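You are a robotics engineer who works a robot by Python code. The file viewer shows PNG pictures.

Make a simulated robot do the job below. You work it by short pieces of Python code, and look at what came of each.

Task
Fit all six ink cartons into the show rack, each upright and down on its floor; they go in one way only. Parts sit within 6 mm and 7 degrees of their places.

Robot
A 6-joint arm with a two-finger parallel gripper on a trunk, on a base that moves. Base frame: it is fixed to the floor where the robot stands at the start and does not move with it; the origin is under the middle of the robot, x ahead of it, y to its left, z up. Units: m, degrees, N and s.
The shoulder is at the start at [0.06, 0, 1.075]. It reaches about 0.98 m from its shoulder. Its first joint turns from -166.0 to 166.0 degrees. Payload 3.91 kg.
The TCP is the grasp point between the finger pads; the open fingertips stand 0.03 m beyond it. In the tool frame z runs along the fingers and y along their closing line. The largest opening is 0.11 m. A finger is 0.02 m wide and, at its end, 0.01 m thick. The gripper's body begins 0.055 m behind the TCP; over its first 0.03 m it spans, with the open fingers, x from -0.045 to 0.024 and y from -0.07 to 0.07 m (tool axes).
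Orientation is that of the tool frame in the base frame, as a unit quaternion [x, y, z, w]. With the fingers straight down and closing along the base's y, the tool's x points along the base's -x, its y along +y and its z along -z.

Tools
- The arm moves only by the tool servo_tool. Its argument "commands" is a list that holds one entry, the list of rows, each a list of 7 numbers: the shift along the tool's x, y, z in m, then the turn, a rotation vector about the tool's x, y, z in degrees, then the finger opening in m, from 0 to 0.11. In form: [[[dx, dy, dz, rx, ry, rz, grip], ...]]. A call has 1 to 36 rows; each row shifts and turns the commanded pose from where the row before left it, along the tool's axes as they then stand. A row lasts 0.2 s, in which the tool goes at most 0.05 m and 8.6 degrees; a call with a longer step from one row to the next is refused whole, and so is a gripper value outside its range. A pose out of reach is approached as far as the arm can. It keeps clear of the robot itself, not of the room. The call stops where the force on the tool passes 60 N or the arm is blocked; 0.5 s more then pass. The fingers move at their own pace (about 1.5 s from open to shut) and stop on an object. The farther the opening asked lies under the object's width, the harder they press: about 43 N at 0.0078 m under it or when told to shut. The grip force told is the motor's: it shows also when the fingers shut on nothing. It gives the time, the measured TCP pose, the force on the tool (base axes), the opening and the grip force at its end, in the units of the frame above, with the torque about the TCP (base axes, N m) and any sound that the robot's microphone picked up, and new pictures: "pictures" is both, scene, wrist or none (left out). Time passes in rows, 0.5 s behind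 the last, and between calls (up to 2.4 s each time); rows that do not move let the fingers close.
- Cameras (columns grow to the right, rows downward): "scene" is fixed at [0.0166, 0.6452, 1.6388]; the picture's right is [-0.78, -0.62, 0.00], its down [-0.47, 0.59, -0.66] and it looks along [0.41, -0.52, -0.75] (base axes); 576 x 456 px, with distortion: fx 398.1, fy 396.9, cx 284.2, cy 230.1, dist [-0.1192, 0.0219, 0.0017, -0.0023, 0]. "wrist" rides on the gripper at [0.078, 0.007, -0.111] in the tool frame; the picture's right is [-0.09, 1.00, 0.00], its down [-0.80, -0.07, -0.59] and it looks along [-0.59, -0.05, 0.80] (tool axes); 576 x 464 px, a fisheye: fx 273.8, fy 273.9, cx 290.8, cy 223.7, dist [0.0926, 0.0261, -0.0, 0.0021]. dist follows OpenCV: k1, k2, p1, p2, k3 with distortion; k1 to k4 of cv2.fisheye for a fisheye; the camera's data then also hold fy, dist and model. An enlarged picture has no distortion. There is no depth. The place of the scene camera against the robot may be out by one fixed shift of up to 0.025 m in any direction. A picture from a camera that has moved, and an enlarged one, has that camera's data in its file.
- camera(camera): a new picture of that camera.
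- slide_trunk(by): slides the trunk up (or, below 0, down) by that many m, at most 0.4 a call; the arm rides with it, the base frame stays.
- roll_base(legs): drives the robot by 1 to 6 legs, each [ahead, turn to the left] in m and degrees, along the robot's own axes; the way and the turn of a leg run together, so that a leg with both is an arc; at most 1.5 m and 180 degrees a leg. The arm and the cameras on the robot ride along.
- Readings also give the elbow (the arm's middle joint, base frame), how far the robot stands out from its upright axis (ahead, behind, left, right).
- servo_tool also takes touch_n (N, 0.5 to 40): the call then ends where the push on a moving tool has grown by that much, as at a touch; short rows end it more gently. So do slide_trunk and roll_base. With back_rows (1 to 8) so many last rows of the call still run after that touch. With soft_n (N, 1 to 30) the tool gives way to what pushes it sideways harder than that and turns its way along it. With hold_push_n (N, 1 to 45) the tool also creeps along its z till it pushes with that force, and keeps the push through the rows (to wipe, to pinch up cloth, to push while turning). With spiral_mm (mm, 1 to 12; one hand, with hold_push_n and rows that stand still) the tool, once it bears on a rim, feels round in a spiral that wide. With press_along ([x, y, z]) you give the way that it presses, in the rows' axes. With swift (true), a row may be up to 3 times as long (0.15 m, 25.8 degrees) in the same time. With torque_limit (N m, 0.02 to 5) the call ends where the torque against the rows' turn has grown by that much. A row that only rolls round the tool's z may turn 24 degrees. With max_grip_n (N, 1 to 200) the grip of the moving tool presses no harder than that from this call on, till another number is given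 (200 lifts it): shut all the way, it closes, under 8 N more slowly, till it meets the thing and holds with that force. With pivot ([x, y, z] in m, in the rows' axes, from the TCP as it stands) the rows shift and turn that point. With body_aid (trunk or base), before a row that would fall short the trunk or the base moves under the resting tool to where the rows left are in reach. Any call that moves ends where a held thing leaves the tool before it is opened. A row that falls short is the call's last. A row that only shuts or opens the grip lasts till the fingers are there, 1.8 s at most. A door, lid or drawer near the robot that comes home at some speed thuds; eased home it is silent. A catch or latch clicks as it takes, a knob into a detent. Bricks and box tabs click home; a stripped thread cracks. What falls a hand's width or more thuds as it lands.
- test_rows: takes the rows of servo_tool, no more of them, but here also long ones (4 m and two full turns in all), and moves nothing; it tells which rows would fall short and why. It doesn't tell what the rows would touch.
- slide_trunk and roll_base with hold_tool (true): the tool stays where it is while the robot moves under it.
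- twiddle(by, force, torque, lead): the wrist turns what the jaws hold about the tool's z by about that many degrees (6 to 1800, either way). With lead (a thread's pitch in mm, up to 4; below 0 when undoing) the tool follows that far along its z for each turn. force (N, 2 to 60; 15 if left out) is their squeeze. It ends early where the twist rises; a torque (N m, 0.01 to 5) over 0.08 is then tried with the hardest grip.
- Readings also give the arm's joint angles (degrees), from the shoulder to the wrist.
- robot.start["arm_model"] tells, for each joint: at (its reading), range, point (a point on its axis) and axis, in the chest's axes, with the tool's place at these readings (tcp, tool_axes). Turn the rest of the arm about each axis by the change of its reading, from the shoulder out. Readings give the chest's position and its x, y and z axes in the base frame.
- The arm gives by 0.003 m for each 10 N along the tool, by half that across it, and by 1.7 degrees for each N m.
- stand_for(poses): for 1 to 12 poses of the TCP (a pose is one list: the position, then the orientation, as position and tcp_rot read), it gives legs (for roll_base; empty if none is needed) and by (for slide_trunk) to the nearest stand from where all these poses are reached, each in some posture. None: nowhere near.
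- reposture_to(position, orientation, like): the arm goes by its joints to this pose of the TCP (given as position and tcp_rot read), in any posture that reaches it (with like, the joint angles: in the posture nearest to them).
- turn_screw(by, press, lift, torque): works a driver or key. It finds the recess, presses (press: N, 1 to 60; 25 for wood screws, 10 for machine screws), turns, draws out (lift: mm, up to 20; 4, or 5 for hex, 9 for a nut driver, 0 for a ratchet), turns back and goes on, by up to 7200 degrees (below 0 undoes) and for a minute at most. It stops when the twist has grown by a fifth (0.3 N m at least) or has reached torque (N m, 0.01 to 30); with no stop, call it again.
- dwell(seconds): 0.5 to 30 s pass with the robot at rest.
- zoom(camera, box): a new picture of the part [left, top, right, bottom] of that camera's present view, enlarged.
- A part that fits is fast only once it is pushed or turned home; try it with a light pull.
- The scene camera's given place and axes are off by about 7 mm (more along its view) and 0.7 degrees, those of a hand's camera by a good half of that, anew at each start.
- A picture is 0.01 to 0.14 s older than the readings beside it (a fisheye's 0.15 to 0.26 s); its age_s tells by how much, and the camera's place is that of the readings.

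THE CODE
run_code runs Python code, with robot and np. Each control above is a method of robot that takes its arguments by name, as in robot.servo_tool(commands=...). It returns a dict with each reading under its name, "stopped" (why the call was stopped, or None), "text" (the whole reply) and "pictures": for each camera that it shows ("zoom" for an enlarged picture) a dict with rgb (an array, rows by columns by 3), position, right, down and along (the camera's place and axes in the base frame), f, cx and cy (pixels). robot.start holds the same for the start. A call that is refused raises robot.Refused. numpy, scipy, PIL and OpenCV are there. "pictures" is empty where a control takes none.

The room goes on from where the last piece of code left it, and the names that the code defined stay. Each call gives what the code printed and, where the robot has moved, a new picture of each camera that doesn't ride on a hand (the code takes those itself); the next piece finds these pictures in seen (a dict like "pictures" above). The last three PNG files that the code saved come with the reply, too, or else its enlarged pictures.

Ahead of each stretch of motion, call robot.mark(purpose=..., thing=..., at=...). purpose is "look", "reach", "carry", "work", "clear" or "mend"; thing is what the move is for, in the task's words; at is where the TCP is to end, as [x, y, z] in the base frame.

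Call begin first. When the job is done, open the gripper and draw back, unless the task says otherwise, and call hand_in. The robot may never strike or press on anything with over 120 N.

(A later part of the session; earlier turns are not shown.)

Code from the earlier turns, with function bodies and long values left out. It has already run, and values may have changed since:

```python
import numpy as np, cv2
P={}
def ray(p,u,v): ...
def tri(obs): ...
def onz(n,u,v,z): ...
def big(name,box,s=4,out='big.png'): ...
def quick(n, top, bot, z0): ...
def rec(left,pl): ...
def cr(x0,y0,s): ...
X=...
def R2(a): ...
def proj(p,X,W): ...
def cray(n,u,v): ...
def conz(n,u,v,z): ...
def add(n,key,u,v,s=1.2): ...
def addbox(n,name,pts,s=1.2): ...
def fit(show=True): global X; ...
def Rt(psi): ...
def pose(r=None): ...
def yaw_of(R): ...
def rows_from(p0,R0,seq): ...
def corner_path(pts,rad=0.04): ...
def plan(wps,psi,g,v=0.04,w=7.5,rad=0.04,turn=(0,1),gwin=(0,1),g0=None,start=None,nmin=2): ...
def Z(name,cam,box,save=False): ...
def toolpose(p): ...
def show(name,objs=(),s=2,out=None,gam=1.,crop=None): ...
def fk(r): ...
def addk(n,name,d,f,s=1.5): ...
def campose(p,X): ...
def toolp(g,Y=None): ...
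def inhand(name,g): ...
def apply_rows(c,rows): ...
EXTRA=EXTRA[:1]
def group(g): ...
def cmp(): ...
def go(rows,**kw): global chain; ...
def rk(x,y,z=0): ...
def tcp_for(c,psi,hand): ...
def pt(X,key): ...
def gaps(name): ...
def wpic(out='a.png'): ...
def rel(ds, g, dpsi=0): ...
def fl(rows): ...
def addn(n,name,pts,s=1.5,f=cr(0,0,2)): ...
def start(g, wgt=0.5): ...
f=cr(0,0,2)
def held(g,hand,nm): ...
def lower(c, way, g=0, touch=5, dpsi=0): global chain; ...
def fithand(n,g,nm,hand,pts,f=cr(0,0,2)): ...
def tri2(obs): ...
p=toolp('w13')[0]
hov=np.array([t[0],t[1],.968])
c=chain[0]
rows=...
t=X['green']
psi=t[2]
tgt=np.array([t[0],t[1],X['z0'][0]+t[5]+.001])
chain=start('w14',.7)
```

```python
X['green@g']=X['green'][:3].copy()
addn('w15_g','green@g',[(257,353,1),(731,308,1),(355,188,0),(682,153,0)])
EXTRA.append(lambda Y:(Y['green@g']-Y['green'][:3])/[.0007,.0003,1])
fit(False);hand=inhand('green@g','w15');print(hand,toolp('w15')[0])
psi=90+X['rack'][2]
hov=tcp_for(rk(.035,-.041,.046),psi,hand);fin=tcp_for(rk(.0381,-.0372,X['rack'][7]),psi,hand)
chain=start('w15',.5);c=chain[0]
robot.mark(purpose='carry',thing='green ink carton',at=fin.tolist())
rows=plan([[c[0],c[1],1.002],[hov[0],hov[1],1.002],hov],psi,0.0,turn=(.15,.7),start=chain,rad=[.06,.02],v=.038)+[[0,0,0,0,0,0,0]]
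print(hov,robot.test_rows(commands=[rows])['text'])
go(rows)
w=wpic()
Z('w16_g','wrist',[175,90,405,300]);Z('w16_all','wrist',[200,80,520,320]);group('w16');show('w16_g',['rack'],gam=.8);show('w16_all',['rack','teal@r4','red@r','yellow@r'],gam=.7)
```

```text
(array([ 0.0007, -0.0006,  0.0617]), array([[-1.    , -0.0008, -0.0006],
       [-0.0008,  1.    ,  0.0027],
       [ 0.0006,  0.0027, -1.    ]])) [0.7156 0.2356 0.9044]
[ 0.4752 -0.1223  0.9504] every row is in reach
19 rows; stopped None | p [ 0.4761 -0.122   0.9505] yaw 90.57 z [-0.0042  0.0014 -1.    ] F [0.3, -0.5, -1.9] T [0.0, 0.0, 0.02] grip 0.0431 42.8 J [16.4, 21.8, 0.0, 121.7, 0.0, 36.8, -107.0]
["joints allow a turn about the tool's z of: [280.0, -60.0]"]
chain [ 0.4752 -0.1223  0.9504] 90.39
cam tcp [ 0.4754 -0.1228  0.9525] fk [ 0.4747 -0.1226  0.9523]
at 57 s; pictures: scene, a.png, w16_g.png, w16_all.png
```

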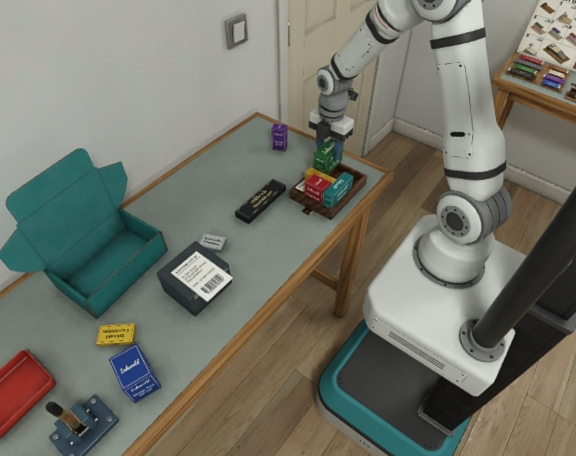

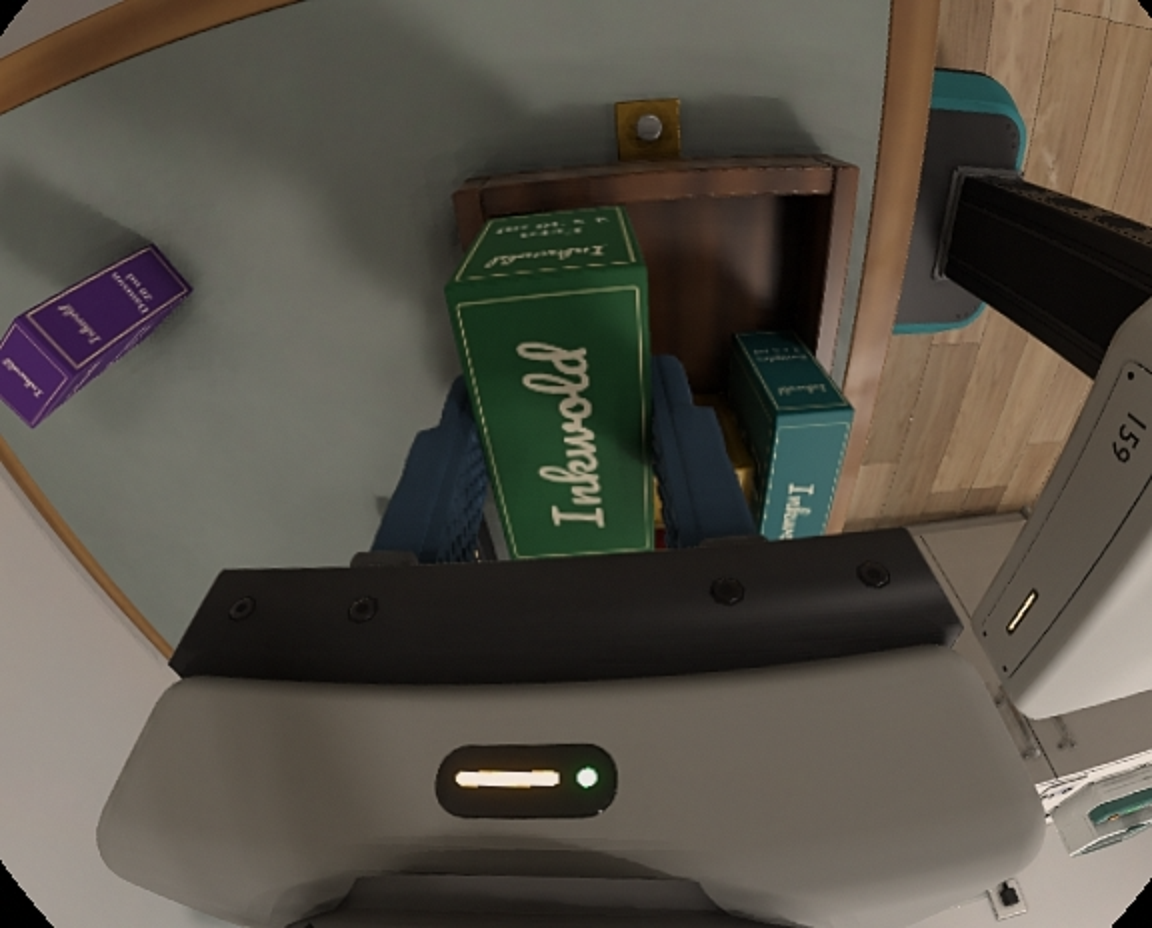

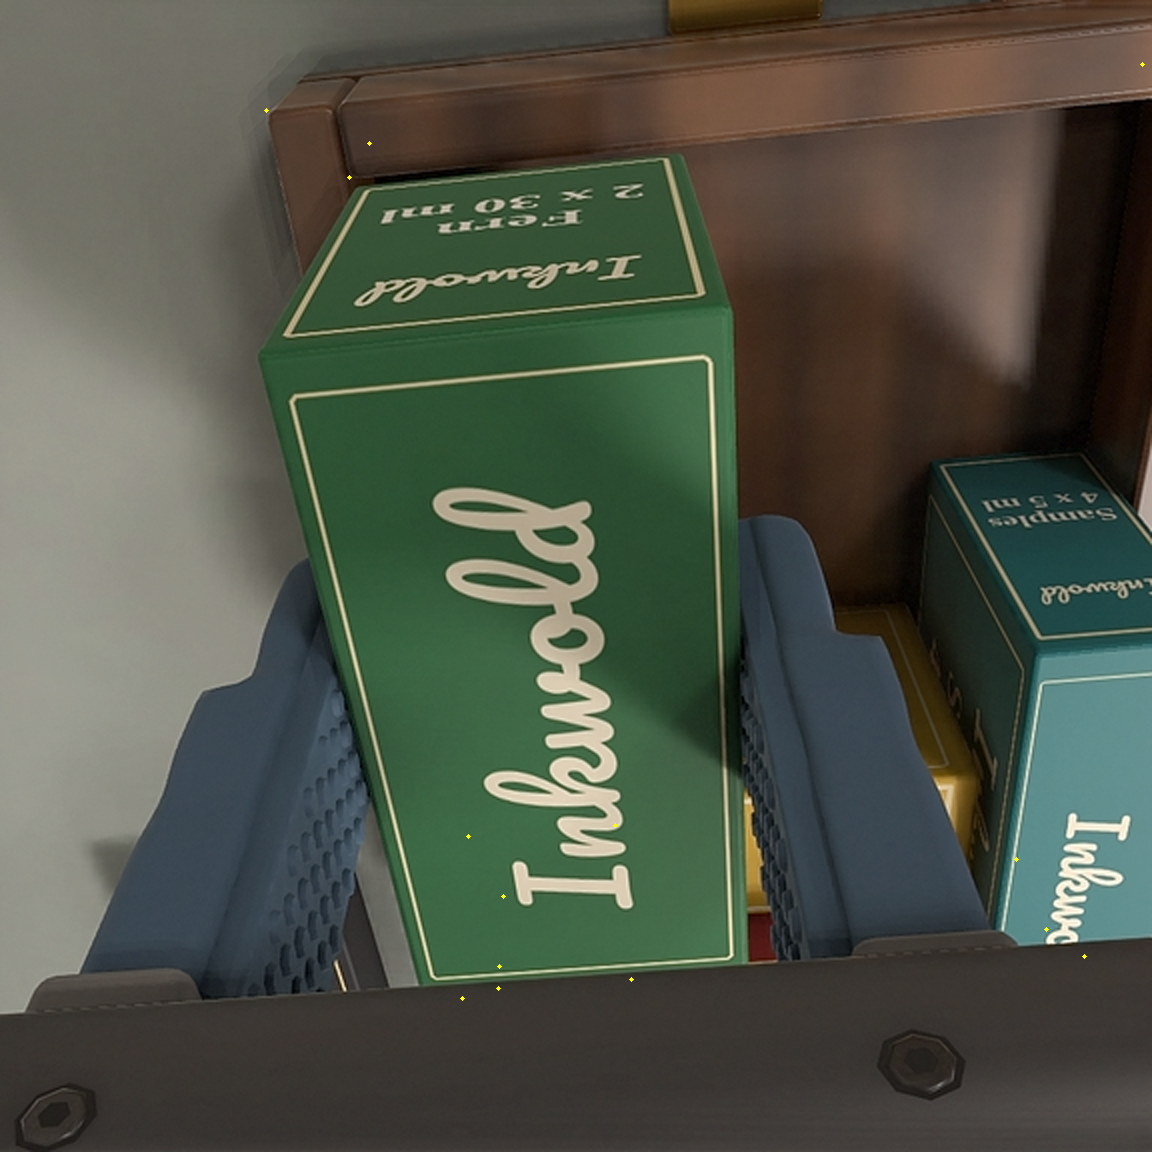

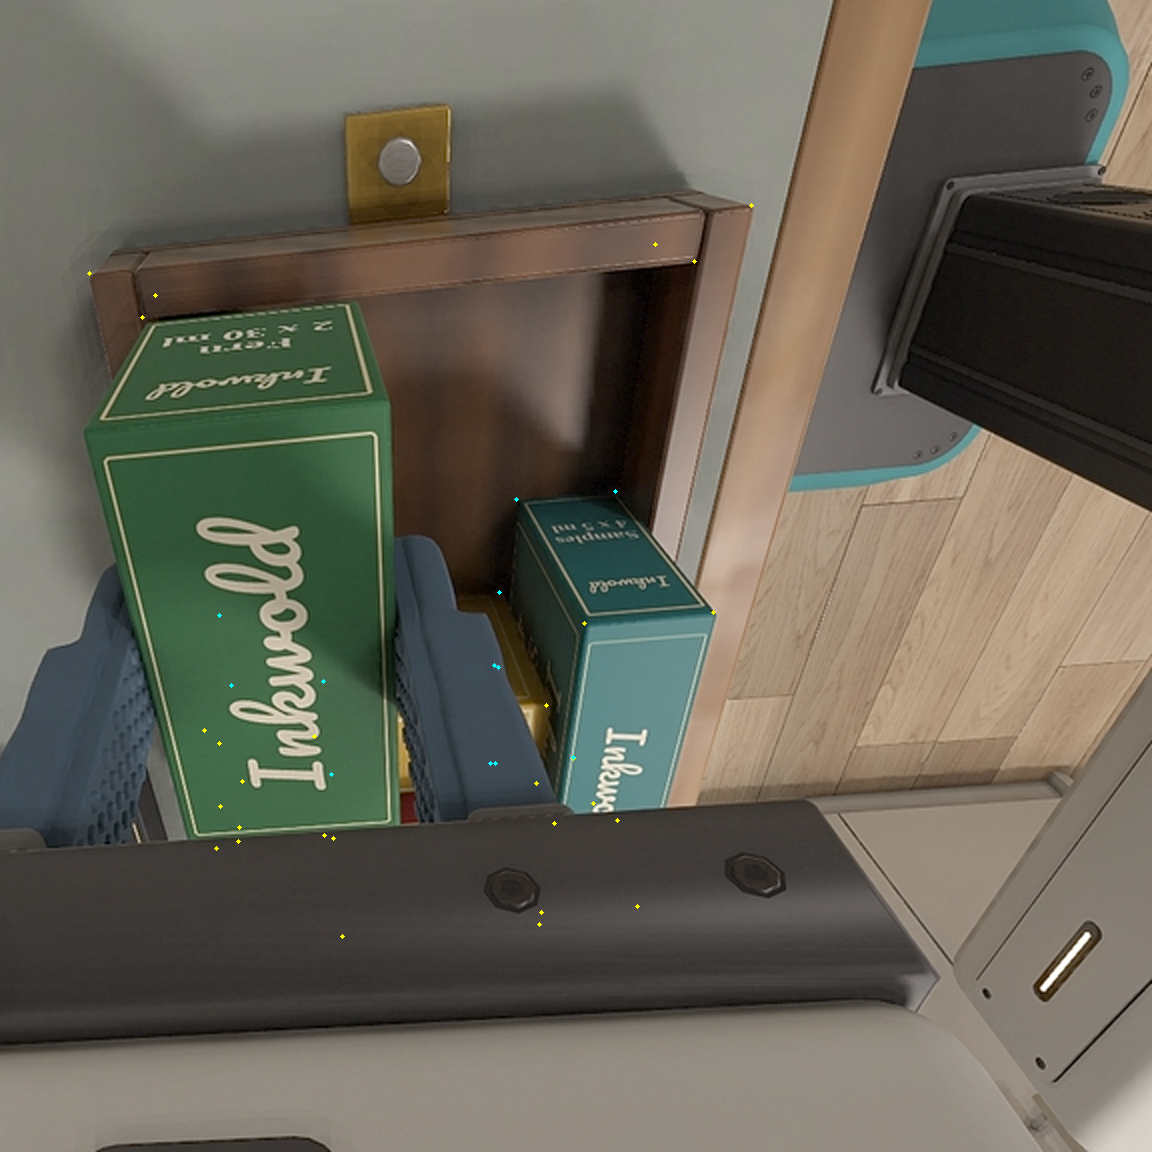

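```python
addk('w16_all','rack',{('ot',1,-1):(90,275),('ot',-1,-1):(754,208),('it',-1,-1):(695,265),('ob',1,-1):(113,252),('ob',-1,-1):(699,190)},f,1.5)
addk('w16_g','rack',{('ot',1,-1):(268,114),('it',1,-1):(351,180),('ob',1,-1):(303,77)},f,2)
addn('w16_all','teal@r4',[(585,625,1),(715,613,1),(517,501,0),(616,494,0)])
addn('w16_g','teal@r4',[(1037,653,1),(930,461,0),(1086,452,0)],2)
addn('w16_g','yellow@r',[(903,604,0),(975,778,1)],2.5)
fit(False);gaps('teal@r4');gaps('yellow@r');print(toolp('w16')[0]);c=held('w16',hand,'green')
```

```text
teal@r4 x -60.3..-32.2  y -20.2..82.9 yaw 90.04 | walls x +-60.4 y +-83.1 sign from 31.1 38.3
yellow@r x -29.2..58.6  y 9.9..38.3 yaw 0.34 | walls x +-60.4 y +-83.1 sign from 31.1 38.3
[ 0.4756 -0.123   0.9518]
held centre [ 35.2 -41.8  39.2] x 13.6..56.9 y -85.9..2.3 z 39.1..39.2 yaw 90.19 up [0.0012 0.0003 1.    ]
at 57 s; pictures: none, as the robot has not moved
```

```python
robot.mark(purpose='carry',thing='green ink carton',at=tcp_for(rk(.0382,-.0367,X['rack'][7]),psi,hand).tolist())
lower(c,[(36.3,-36.4,30),(36.5,-36.4,17),(38.4,-36.6,6),(38.4,-36.6,-2)])
Z('w17_g','wrist',[175,90,405,300]);Z('w17_all','wrist',[200,80,540,330]);group('w17');show('w17_g',['rack'],gam=.8);show('w17_all',['rack','teal@r4','yellow@r'],gam=.7)
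```

```text
11 rows; stopped stopped in row 11: the force on the tool changed by as much as was asked; the commanded pose now lies on the row's line, as far along as the tool got | p [ 0.4772 -0.1162  0.9123] yaw 90.57 z [-0.0042  0.0014 -1.    ] F [0.2, 0.8, -2.7] T [0.0, -0.01, -0.01] grip 0.0431 42.9 J [15.7, 26.5, 0.0, 122.6, 0.0, 31.1, -106.2]
["joints allow a turn about the tool's z of: [280.0, -60.0]", "stopped in row 11: the force on the tool changed by as much as was asked; the commanded pose now lies on the row's line, as far along as the tool got"]
chain [ 0.4784 -0.1171  0.9092] 90.39
at 60 s; pictures: scene, w17_g.png, w17_all.png
```

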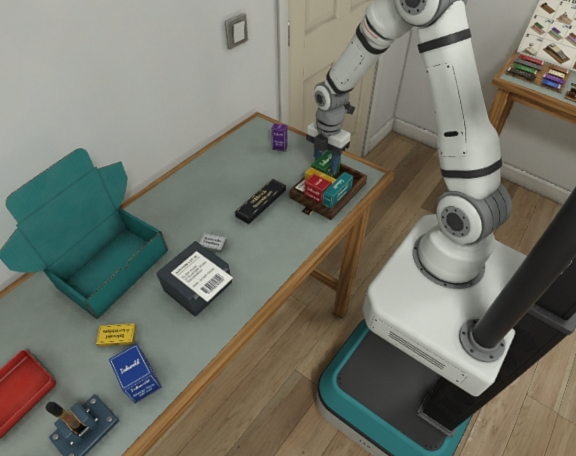

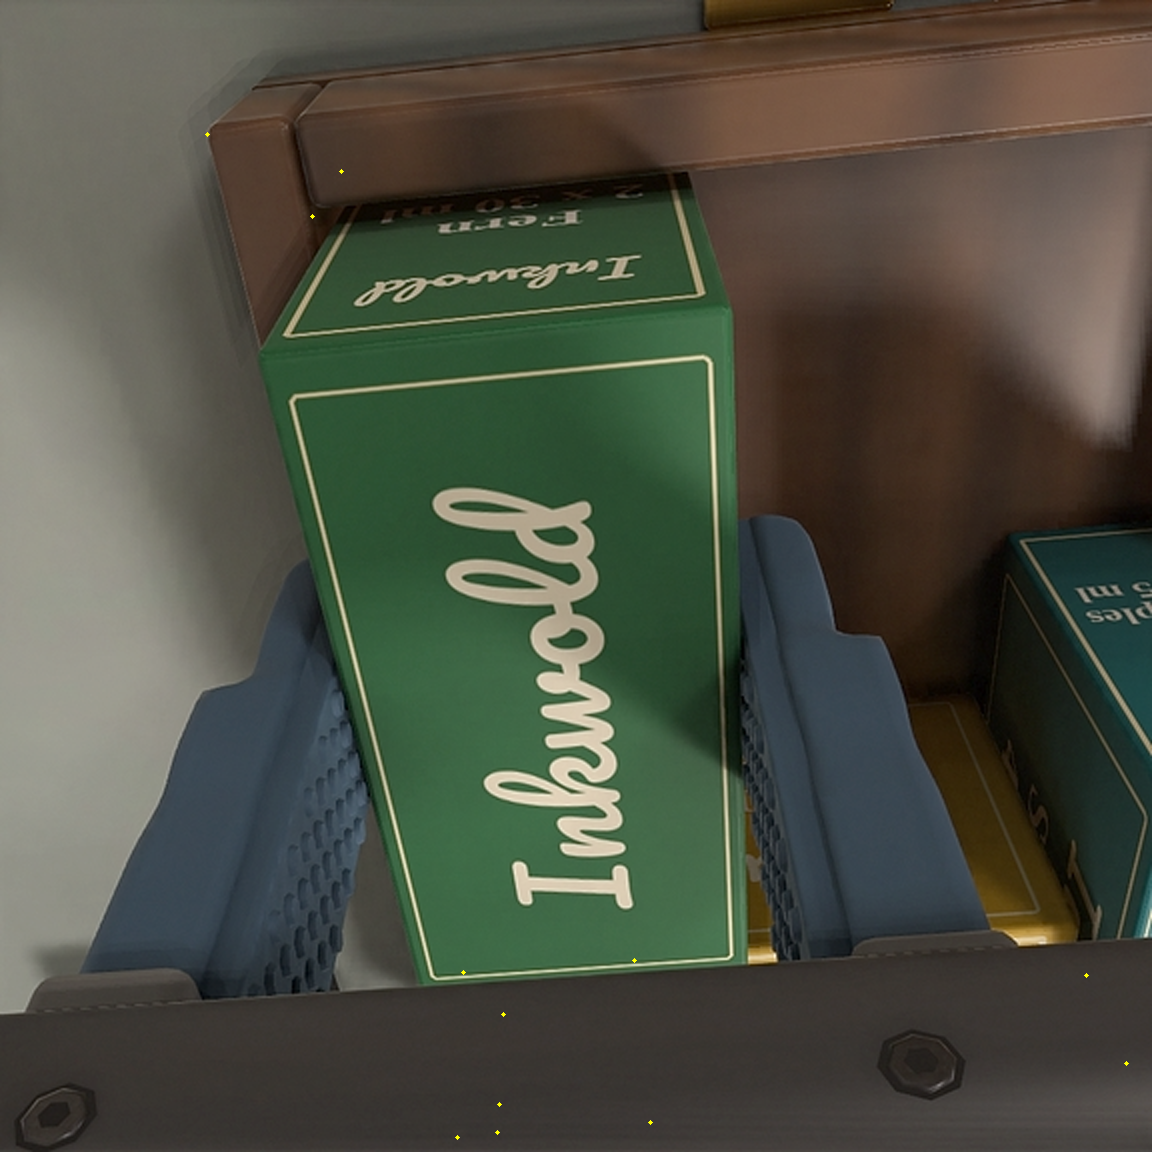

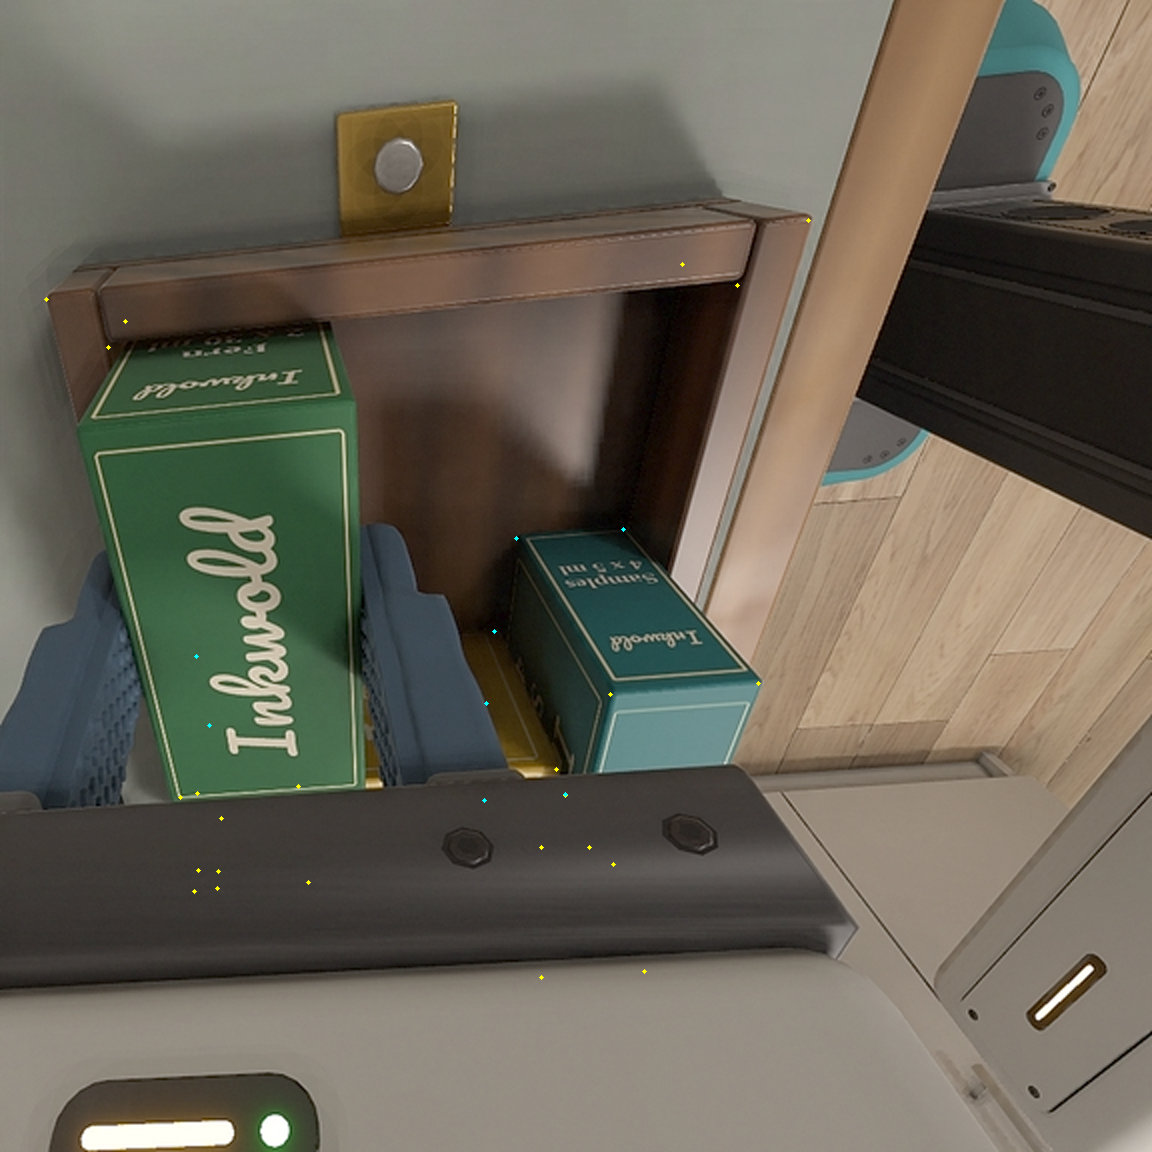

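```python
addk('w17_all','rack',{('ot',1,-1):(47,295),('ot',-1,-1):(811,217),('it',-1,-1):(741,281),('ob',1,-1):(79,267),('ob',-1,-1):(729,197)},f,1.5)
addk('w17_g','rack',{('ot',1,-1):(208,127),('it',1,-1):(313,209),('ob',1,-1):(263,80)},f,2)
addn('w17_all','teal@r4',[(612,692,1),(760,681,1),(517,537,0),(624,528,0)])
addn('w17_g','teal@r4',[(1009,533,0)],2)
addn('w17_g','yellow@r',[(975,696,0)],2.5)
fit(False);gaps('teal@r4');gaps('yellow@r');print(toolp('w17')[0]);c=held('w17',hand,'green')
```

```text
teal@r4 x -60.3..-32.2  y -20.2..82.9 yaw 90.04 | walls x +-60.4 y +-83.1 sign from 31.1 38.3
yellow@r x -29.4..58.3  y 10.1..38.4 yaw 0.22 | walls x +-60.4 y +-83.1 sign from 31.1 38.3
[ 0.4781 -0.1176  0.9124]
held centre [ 37.6 -36.4  -0.2] x 16.0..59.3 y -80.5..7.7 z -0.3..-0.1 yaw 90.19 up [0.002  0.0009 1.    ]
at 60 s; pictures: none, as the robot has not moved
```

```python
Z('s17_press','scene',[30,330,170,456]);show('s17_press',['blue'])
```

```text
at 60 s; pictures: s17_press.png
```

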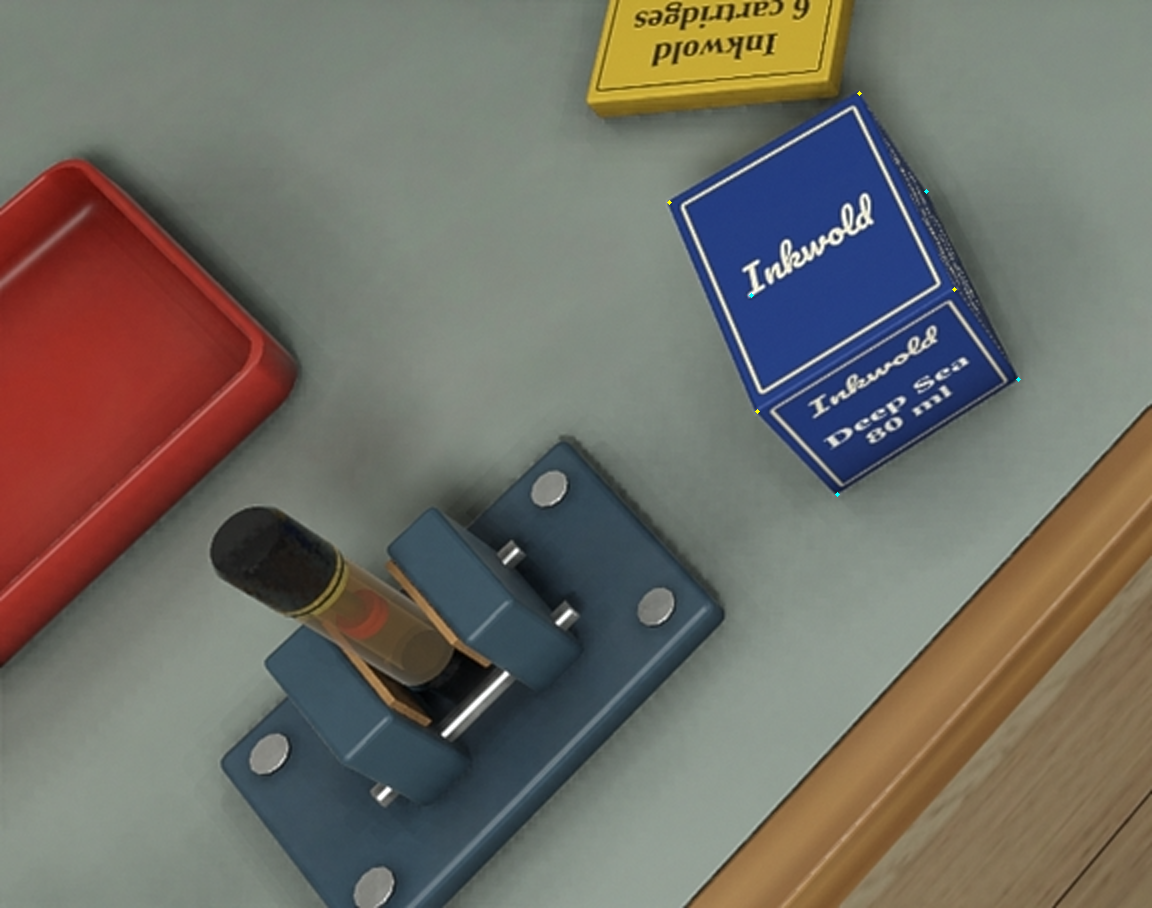

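```python
b=conz('s17_press',470/2,695/2,X['z0'][0]+.012);o,d=cray('s17_press',252/2,542/2);top=o+d*np.dot((b-o)[:2],d[:2])/np.dot(d[:2],d[:2])
t=X['blue'];psi=t[2]-180;g=np.array([t[0],t[1],X['z0'][0]+t[5]])+R2(psi)@[.008,0,0];hov=np.array([g[0],g[1],.982])
print('pen',b,top,Rt(psi).T@(top-g))
assert np.linalg.norm((top-g)[:2])>.12
p=toolp('w17')[0];chain=(p+[.0003,0,0],Rt(90.39));X['green@r']=np.array([*rk(c[0]+.001,c[1])[:2],X['rack'][2]+90])
EXTRA.append(lambda Y,v=X['green@r'].copy():(Y['green@r']-v)/[.003,.003,2])
c0=chain[0]+[.0012,0,0]
rows=plan([[c0[0],c0[1],1.005],[hov[0],hov[1]-.025,1.005],hov],psi,.086,g0=.06,gwin=(.2,1),turn=(.08,.92),start=(c0,chain[1]),rad=[.03,.04],v=.046)+[[0,0,0,0,0,0,.086]]
tr=robot.test_rows(commands=[rows])['text'];print(len(rows),tr)
```

```text
pen [0.4279 0.7421 0.855 ] [0.4286 0.7389 0.9884] [ 0.0406  0.1283 -0.0721]
25 every row is in reach
at 60 s; pictures: scene
```

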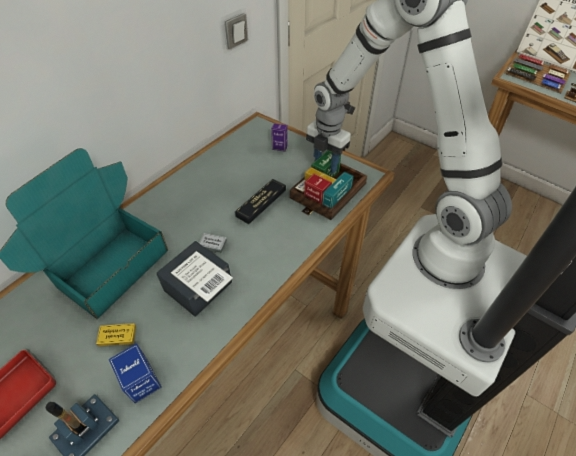

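```python
robot.mark(purpose='carry',thing='green ink carton',at=c0.tolist())
go(fl(rel([(.0012,0,0)],0)))
robot.mark(purpose='clear',thing='green ink carton',at=c0.tolist())
go([[0,0,0,0,0,0,.06]])
robot.mark(purpose='reach',thing='blue ink carton',at=g.tolist())
go(rows)
Z('s18_rack','scene',[281,135,377,231]);show('s18_rack',['yellow@r','green@r'],gam=.7)
Z('w18_b','wrist',[185,65,385,245]);group('w18');show('w18_b',['blue'])
w=wpic()
```

```text
1 rows; stopped None | p [ 0.4788 -0.1166  0.9126] yaw 90.32 z [-0.0014 -0.0014 -1.    ] F [-5.4, -2.3, -0.7] T [-0.03, 0.2, -0.06] grip 0.0431 42.5 J [15.5, 26.7, 0.0, 122.4, -0.1, 31.0, -105.7]
["joints allow a turn about the tool's z of: [270.0, -60.0]"]
chain [ 0.4796 -0.1176  0.9124] 90.39
1 rows; stopped None | p [ 0.479  -0.1167  0.9112] yaw 90.32 z [-0.0028 -0.     -1.    ] F [-0.7, 0.0, 0.7] T [0.03, -0.02, 0.0] grip 0.0603 0.2 J [15.6, 26.6, 0.0, 122.5, -0.1, 31.0, -105.8]
['mean force: [-0.13, -0.17, -0.35]', "joints allow a turn about the tool's z of: [280.0, -60.0]"]
chain [ 0.4796 -0.1176  0.9124] 90.39
25 rows; stopped None | p [0.4301 0.606  0.9803] yaw -16.21 z [ 0.0034 -0.0045 -1.    ] F [0.4, 0.3, 0.2] T [-0.03, -0.02, 0.02] grip 0.0861 0.1 J [-58.6, 54.7, 0.0, 55.2, -0.3, 70.1, 74.9]
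["joints allow a turn about the tool's z of: [90.0, -240.0]"]
chain [0.4316 0.6044 0.982 ] -16.28
cam tcp [0.4312 0.6059 0.9791] fk [0.4296 0.6044 0.9797]
at 68 s; pictures: scene, s18_rack.png, w18_b.png, a.png
```

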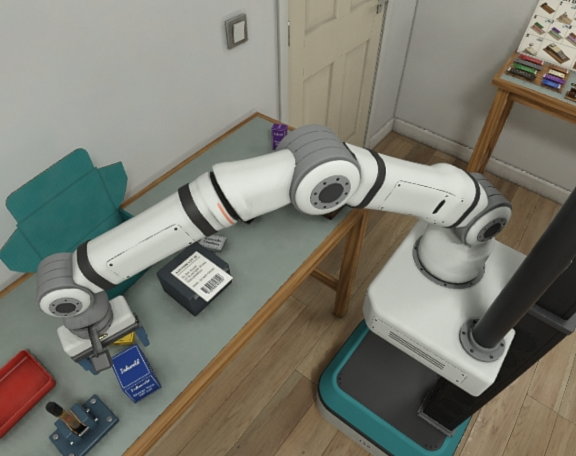

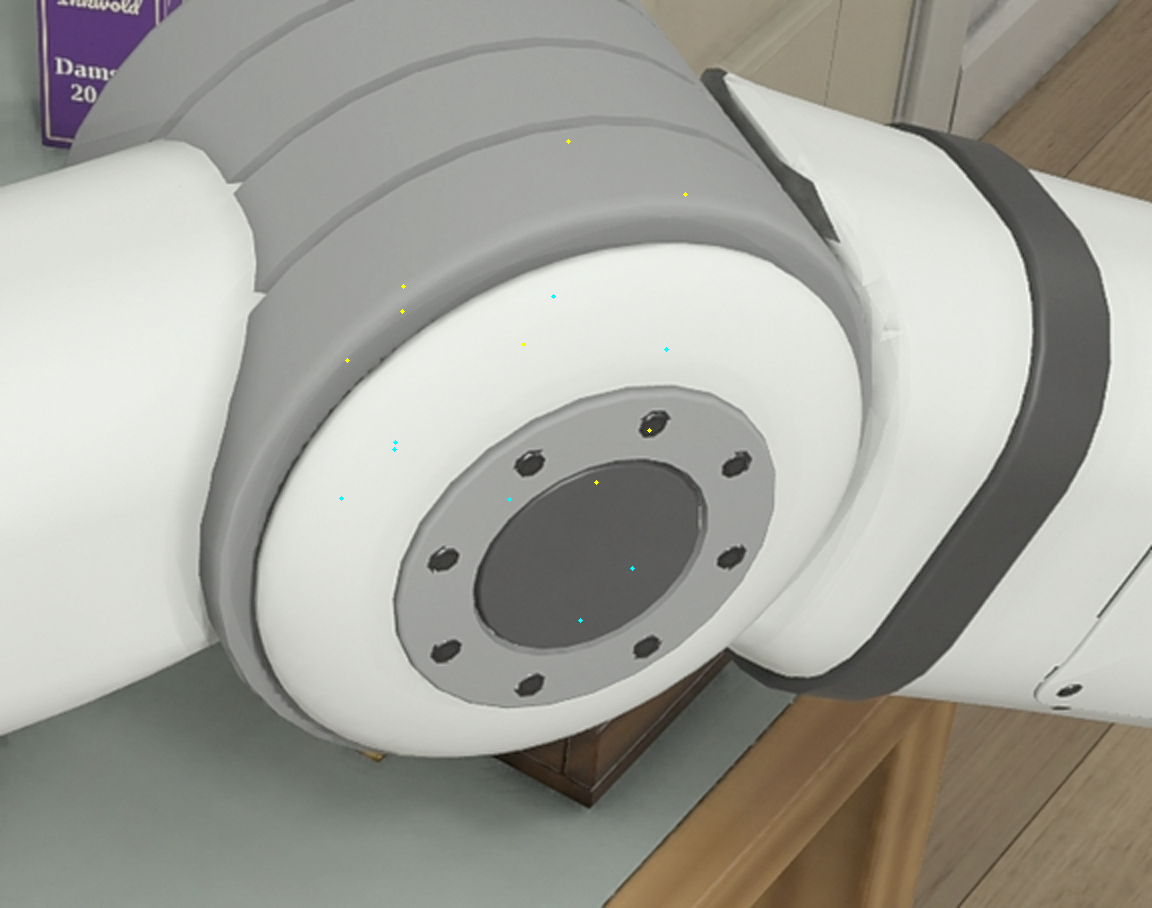

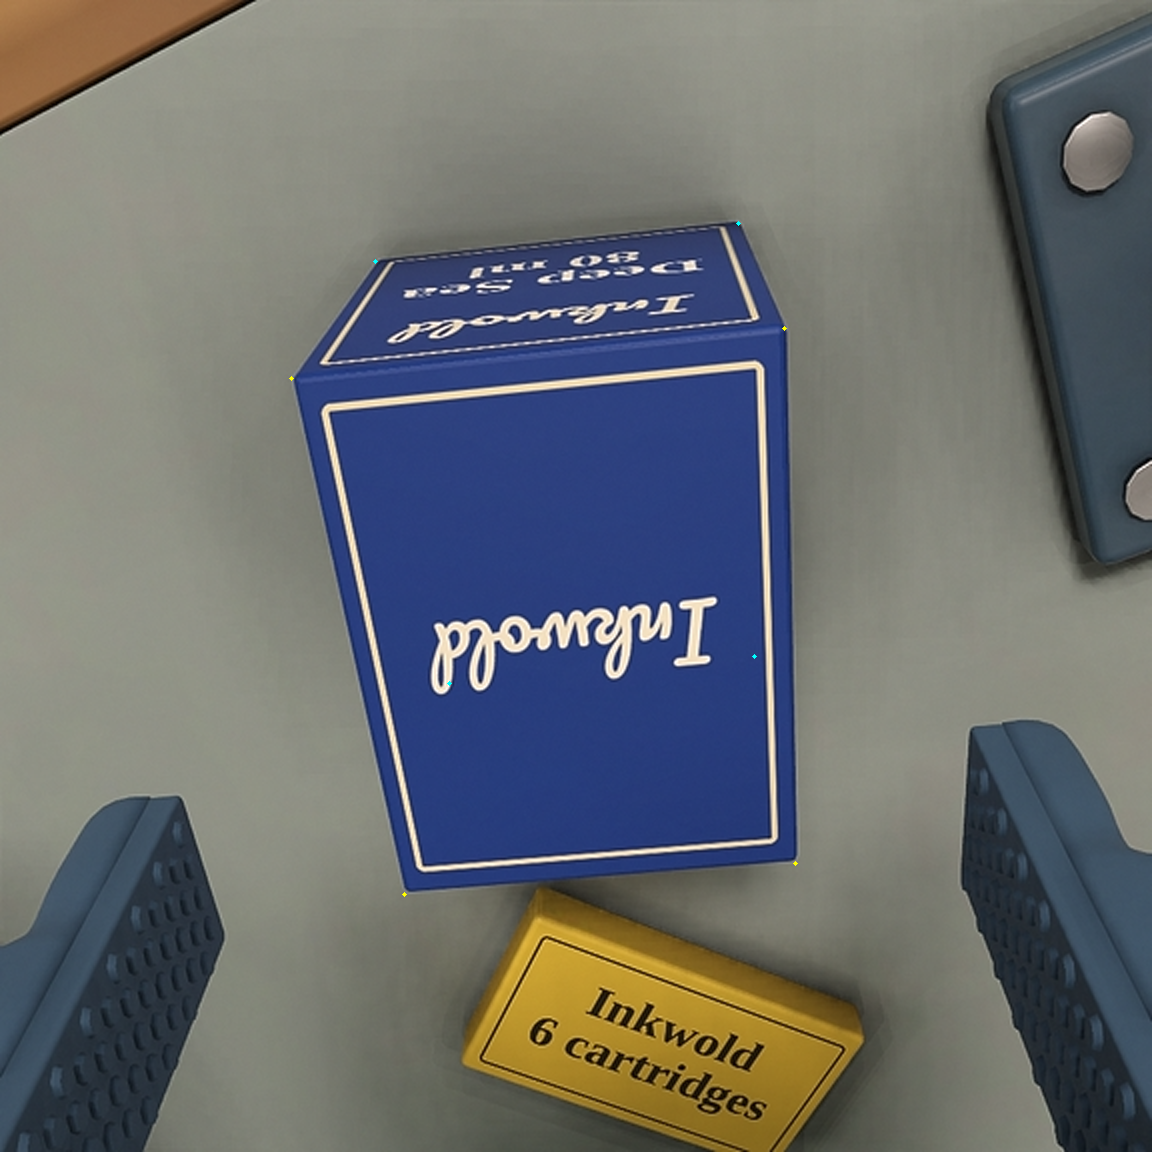

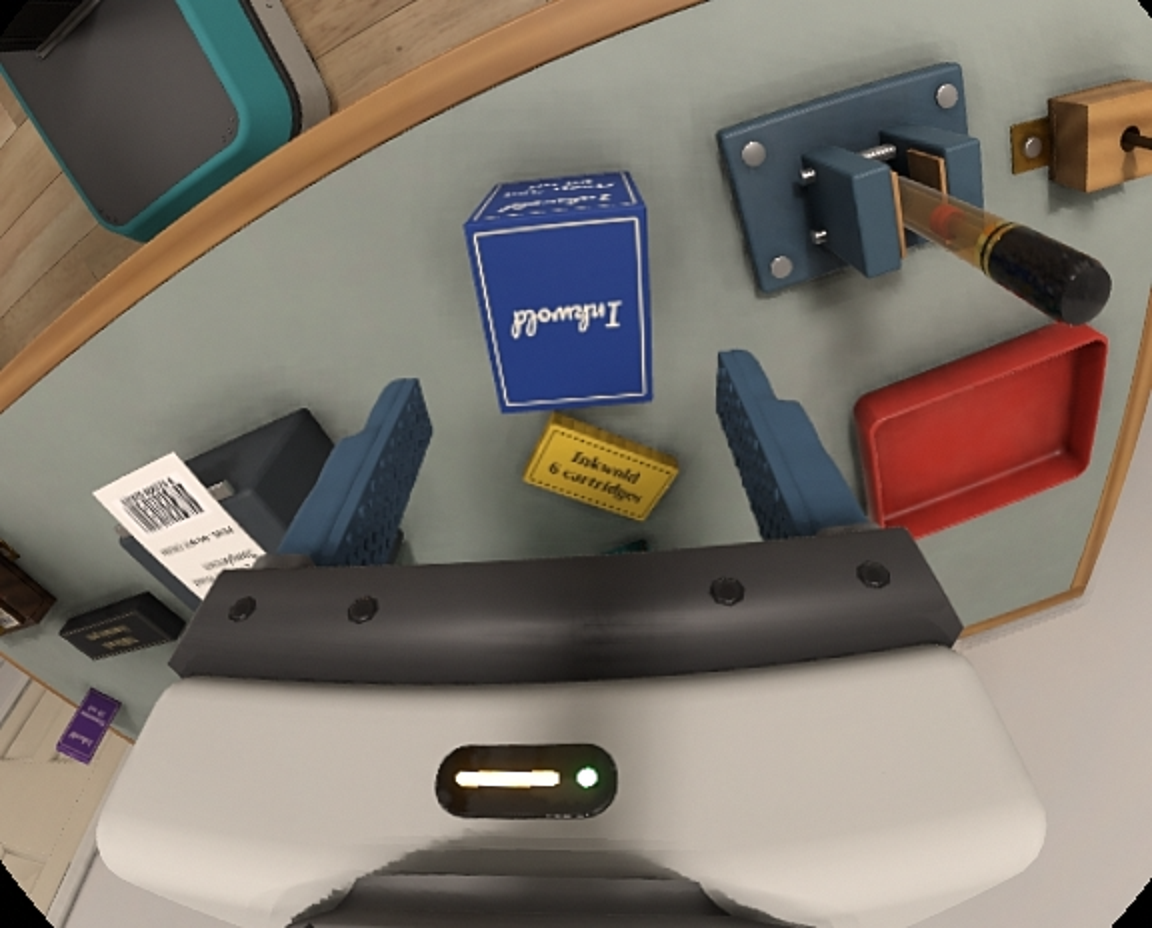

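```python
addn('w18_b','blue',[(293,378,1),(783,327,1),(406,892,1),(796,859,1),(377,260,0),(738,222,0)])
fit(False);print(X['blue'],toolp('w18')[0])
t=X['blue'];psi=t[2]-180;tgt=np.array([t[0],t[1],X['z0'][0]+t[5]])+R2(psi)@[.008,0,0]
chain=start('w18',.7)
robot.mark(purpose='reach',thing='blue ink carton',at=tgt.tolist())
go(plan([[tgt[0],tgt[1],.955],tgt],psi,.086,v=.025,start=chain,rad=.01)+[[0,0,0,0,0,0,0]]*2)
Z('w19_b','wrist',[160,70,420,300]);group('w19')
show('w19_b',['blue'])
```

```text
[  0.4239   0.6066 163.797    0.0728   0.0579   0.0733] [0.4312 0.6058 0.9797]
6 rows; stopped None | p [0.432  0.6036 0.9161] yaw -16.21 z [ 0.0031 -0.0065 -1.    ] F [0.5, 0.0, 0.1] T [-0.02, -0.02, 0.0] grip 0.0583 42.8 J [-58.5, 58.5, 0.0, 57.7, -0.3, 63.9, 74.8]
['mean force: [-0.2, -0.15, 0.25]', "joints allow a turn about the tool's z of: [90.0, -240.0]"]
chain [0.4316 0.6044 0.9162] -16.20
at 71 s; pictures: scene, w19_b.png
```

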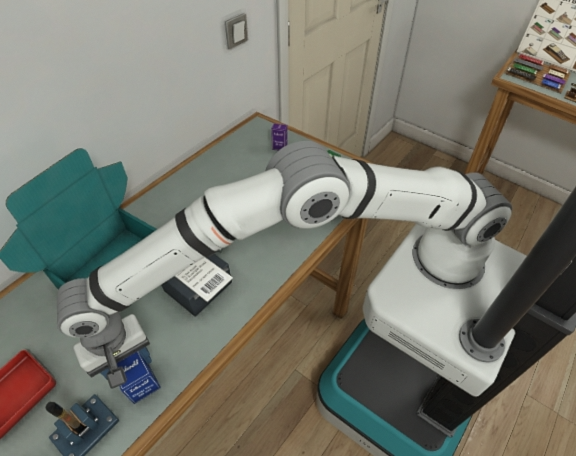

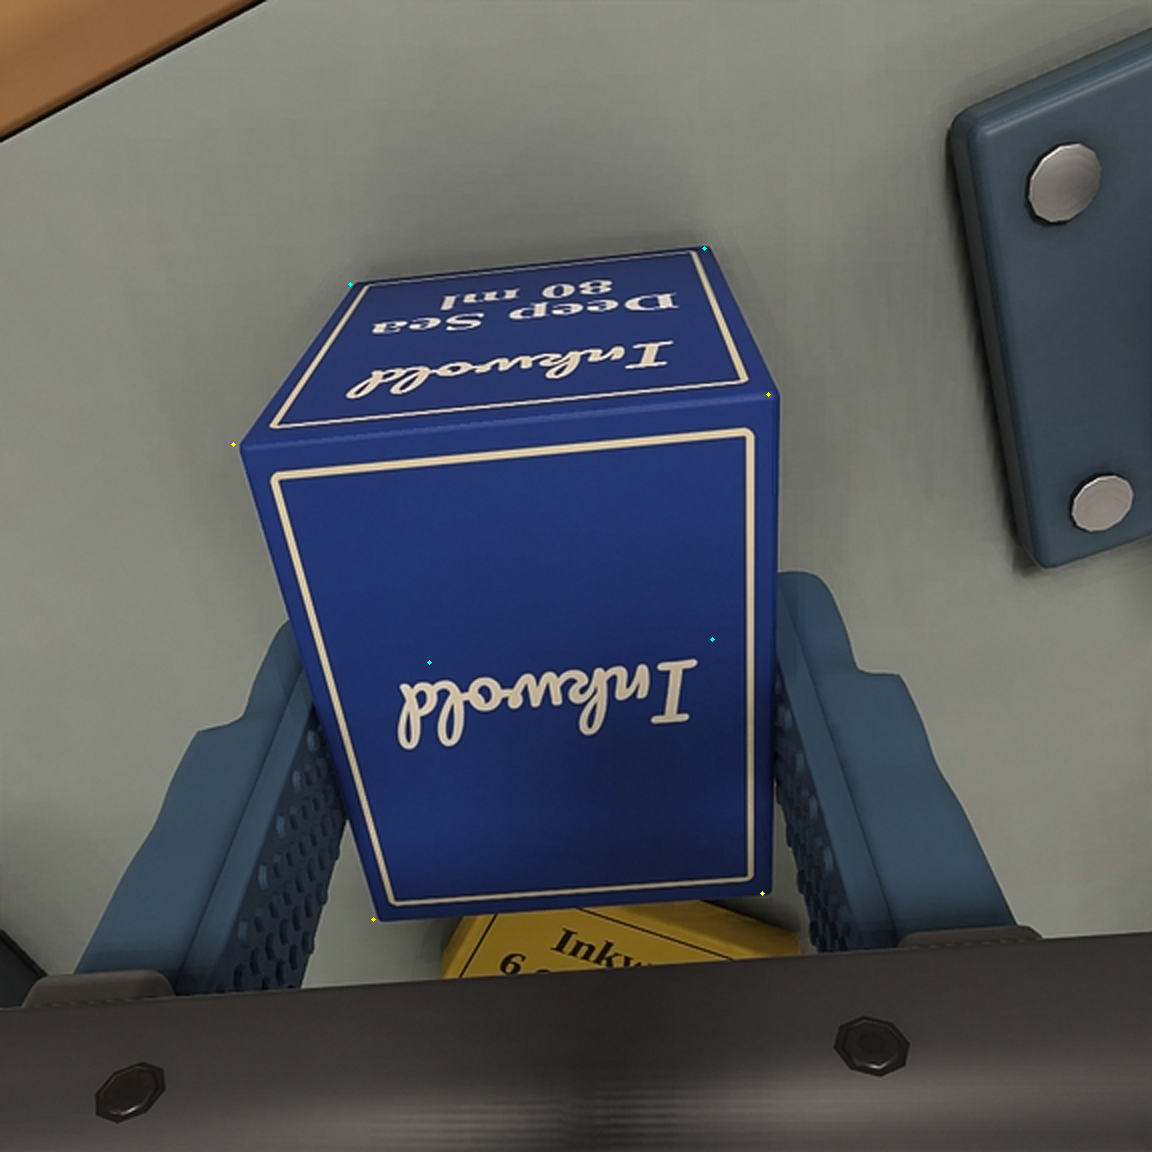

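```python
X['blue@g']=X['blue'][:3].copy()
addn('w19_b','blue@g',[(238,446,1),(779,393,1),(379,922,1),(772,894,1),(353,283,0),(709,245,0)])
EXTRA.append(lambda Y:(Y['blue@g']-Y['blue'][:3])/[.0005,.001,1])
fit(False);hand=inhand('blue@g','w19');print(hand,toolp('w19')[0])
psi=X['rack'][2]
hov=tcp_for(rk(-.026,-.056,.046),psi,hand);fin=tcp_for(rk(-.022,-.0528,X['rack'][7]),psi,hand)
chain=start('w19',.5);c=chain[0]
robot.mark(purpose='carry',thing='blue ink carton',at=fin.tolist())
rows=plan([[c[0],c[1],1.022],[hov[0],hov[1],1.022],hov],psi,0.0,turn=(.15,.7),start=chain,rad=[.06,.02],v=.04)+[[0,0,0,0,0,0,0]]
print(hov,robot.test_rows(commands=[rows])['text'])
go(rows)
w=wpic()
Z('w20_b','wrist',[160,70,420,300]);Z('w20_all','wrist',[190,70,520,320]);group('w20');show('w20_b',['rack'],gam=.8);show('w20_all',['rack','teal@r4','red@r','green@r'],gam=.7)
```

```text
(array([ 0.0081, -0.0002,  0.0735]), array([[ 1.    , -0.0022, -0.0019],
       [-0.0022, -1.    , -0.0029],
       [-0.0019,  0.0029, -1.    ]])) [0.4317 0.6053 0.9164]
[ 0.423  -0.1381  0.9624] every row is in reach
26 rows; stopped None | p [ 0.4218 -0.1385  0.9639] yaw 0.57 z [ 0.  0. -1.] F [0.4, 0.4, -1.5] T [0.03, -0.04, -0.01] grip 0.0583 42.8 J [20.9, 15.5, 0.0, 129.3, 0.1, 35.2, -21.4]
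["joints allow a turn about the tool's z of: [190.0, -150.0]"]
chain [ 0.423  -0.1381  0.9624] 0.37
cam tcp [ 0.4216 -0.137   0.9644] fk [ 0.4214 -0.1382  0.9645]
at 76 s; pictures: scene, a.png, w20_b.png, w20_all.png
```

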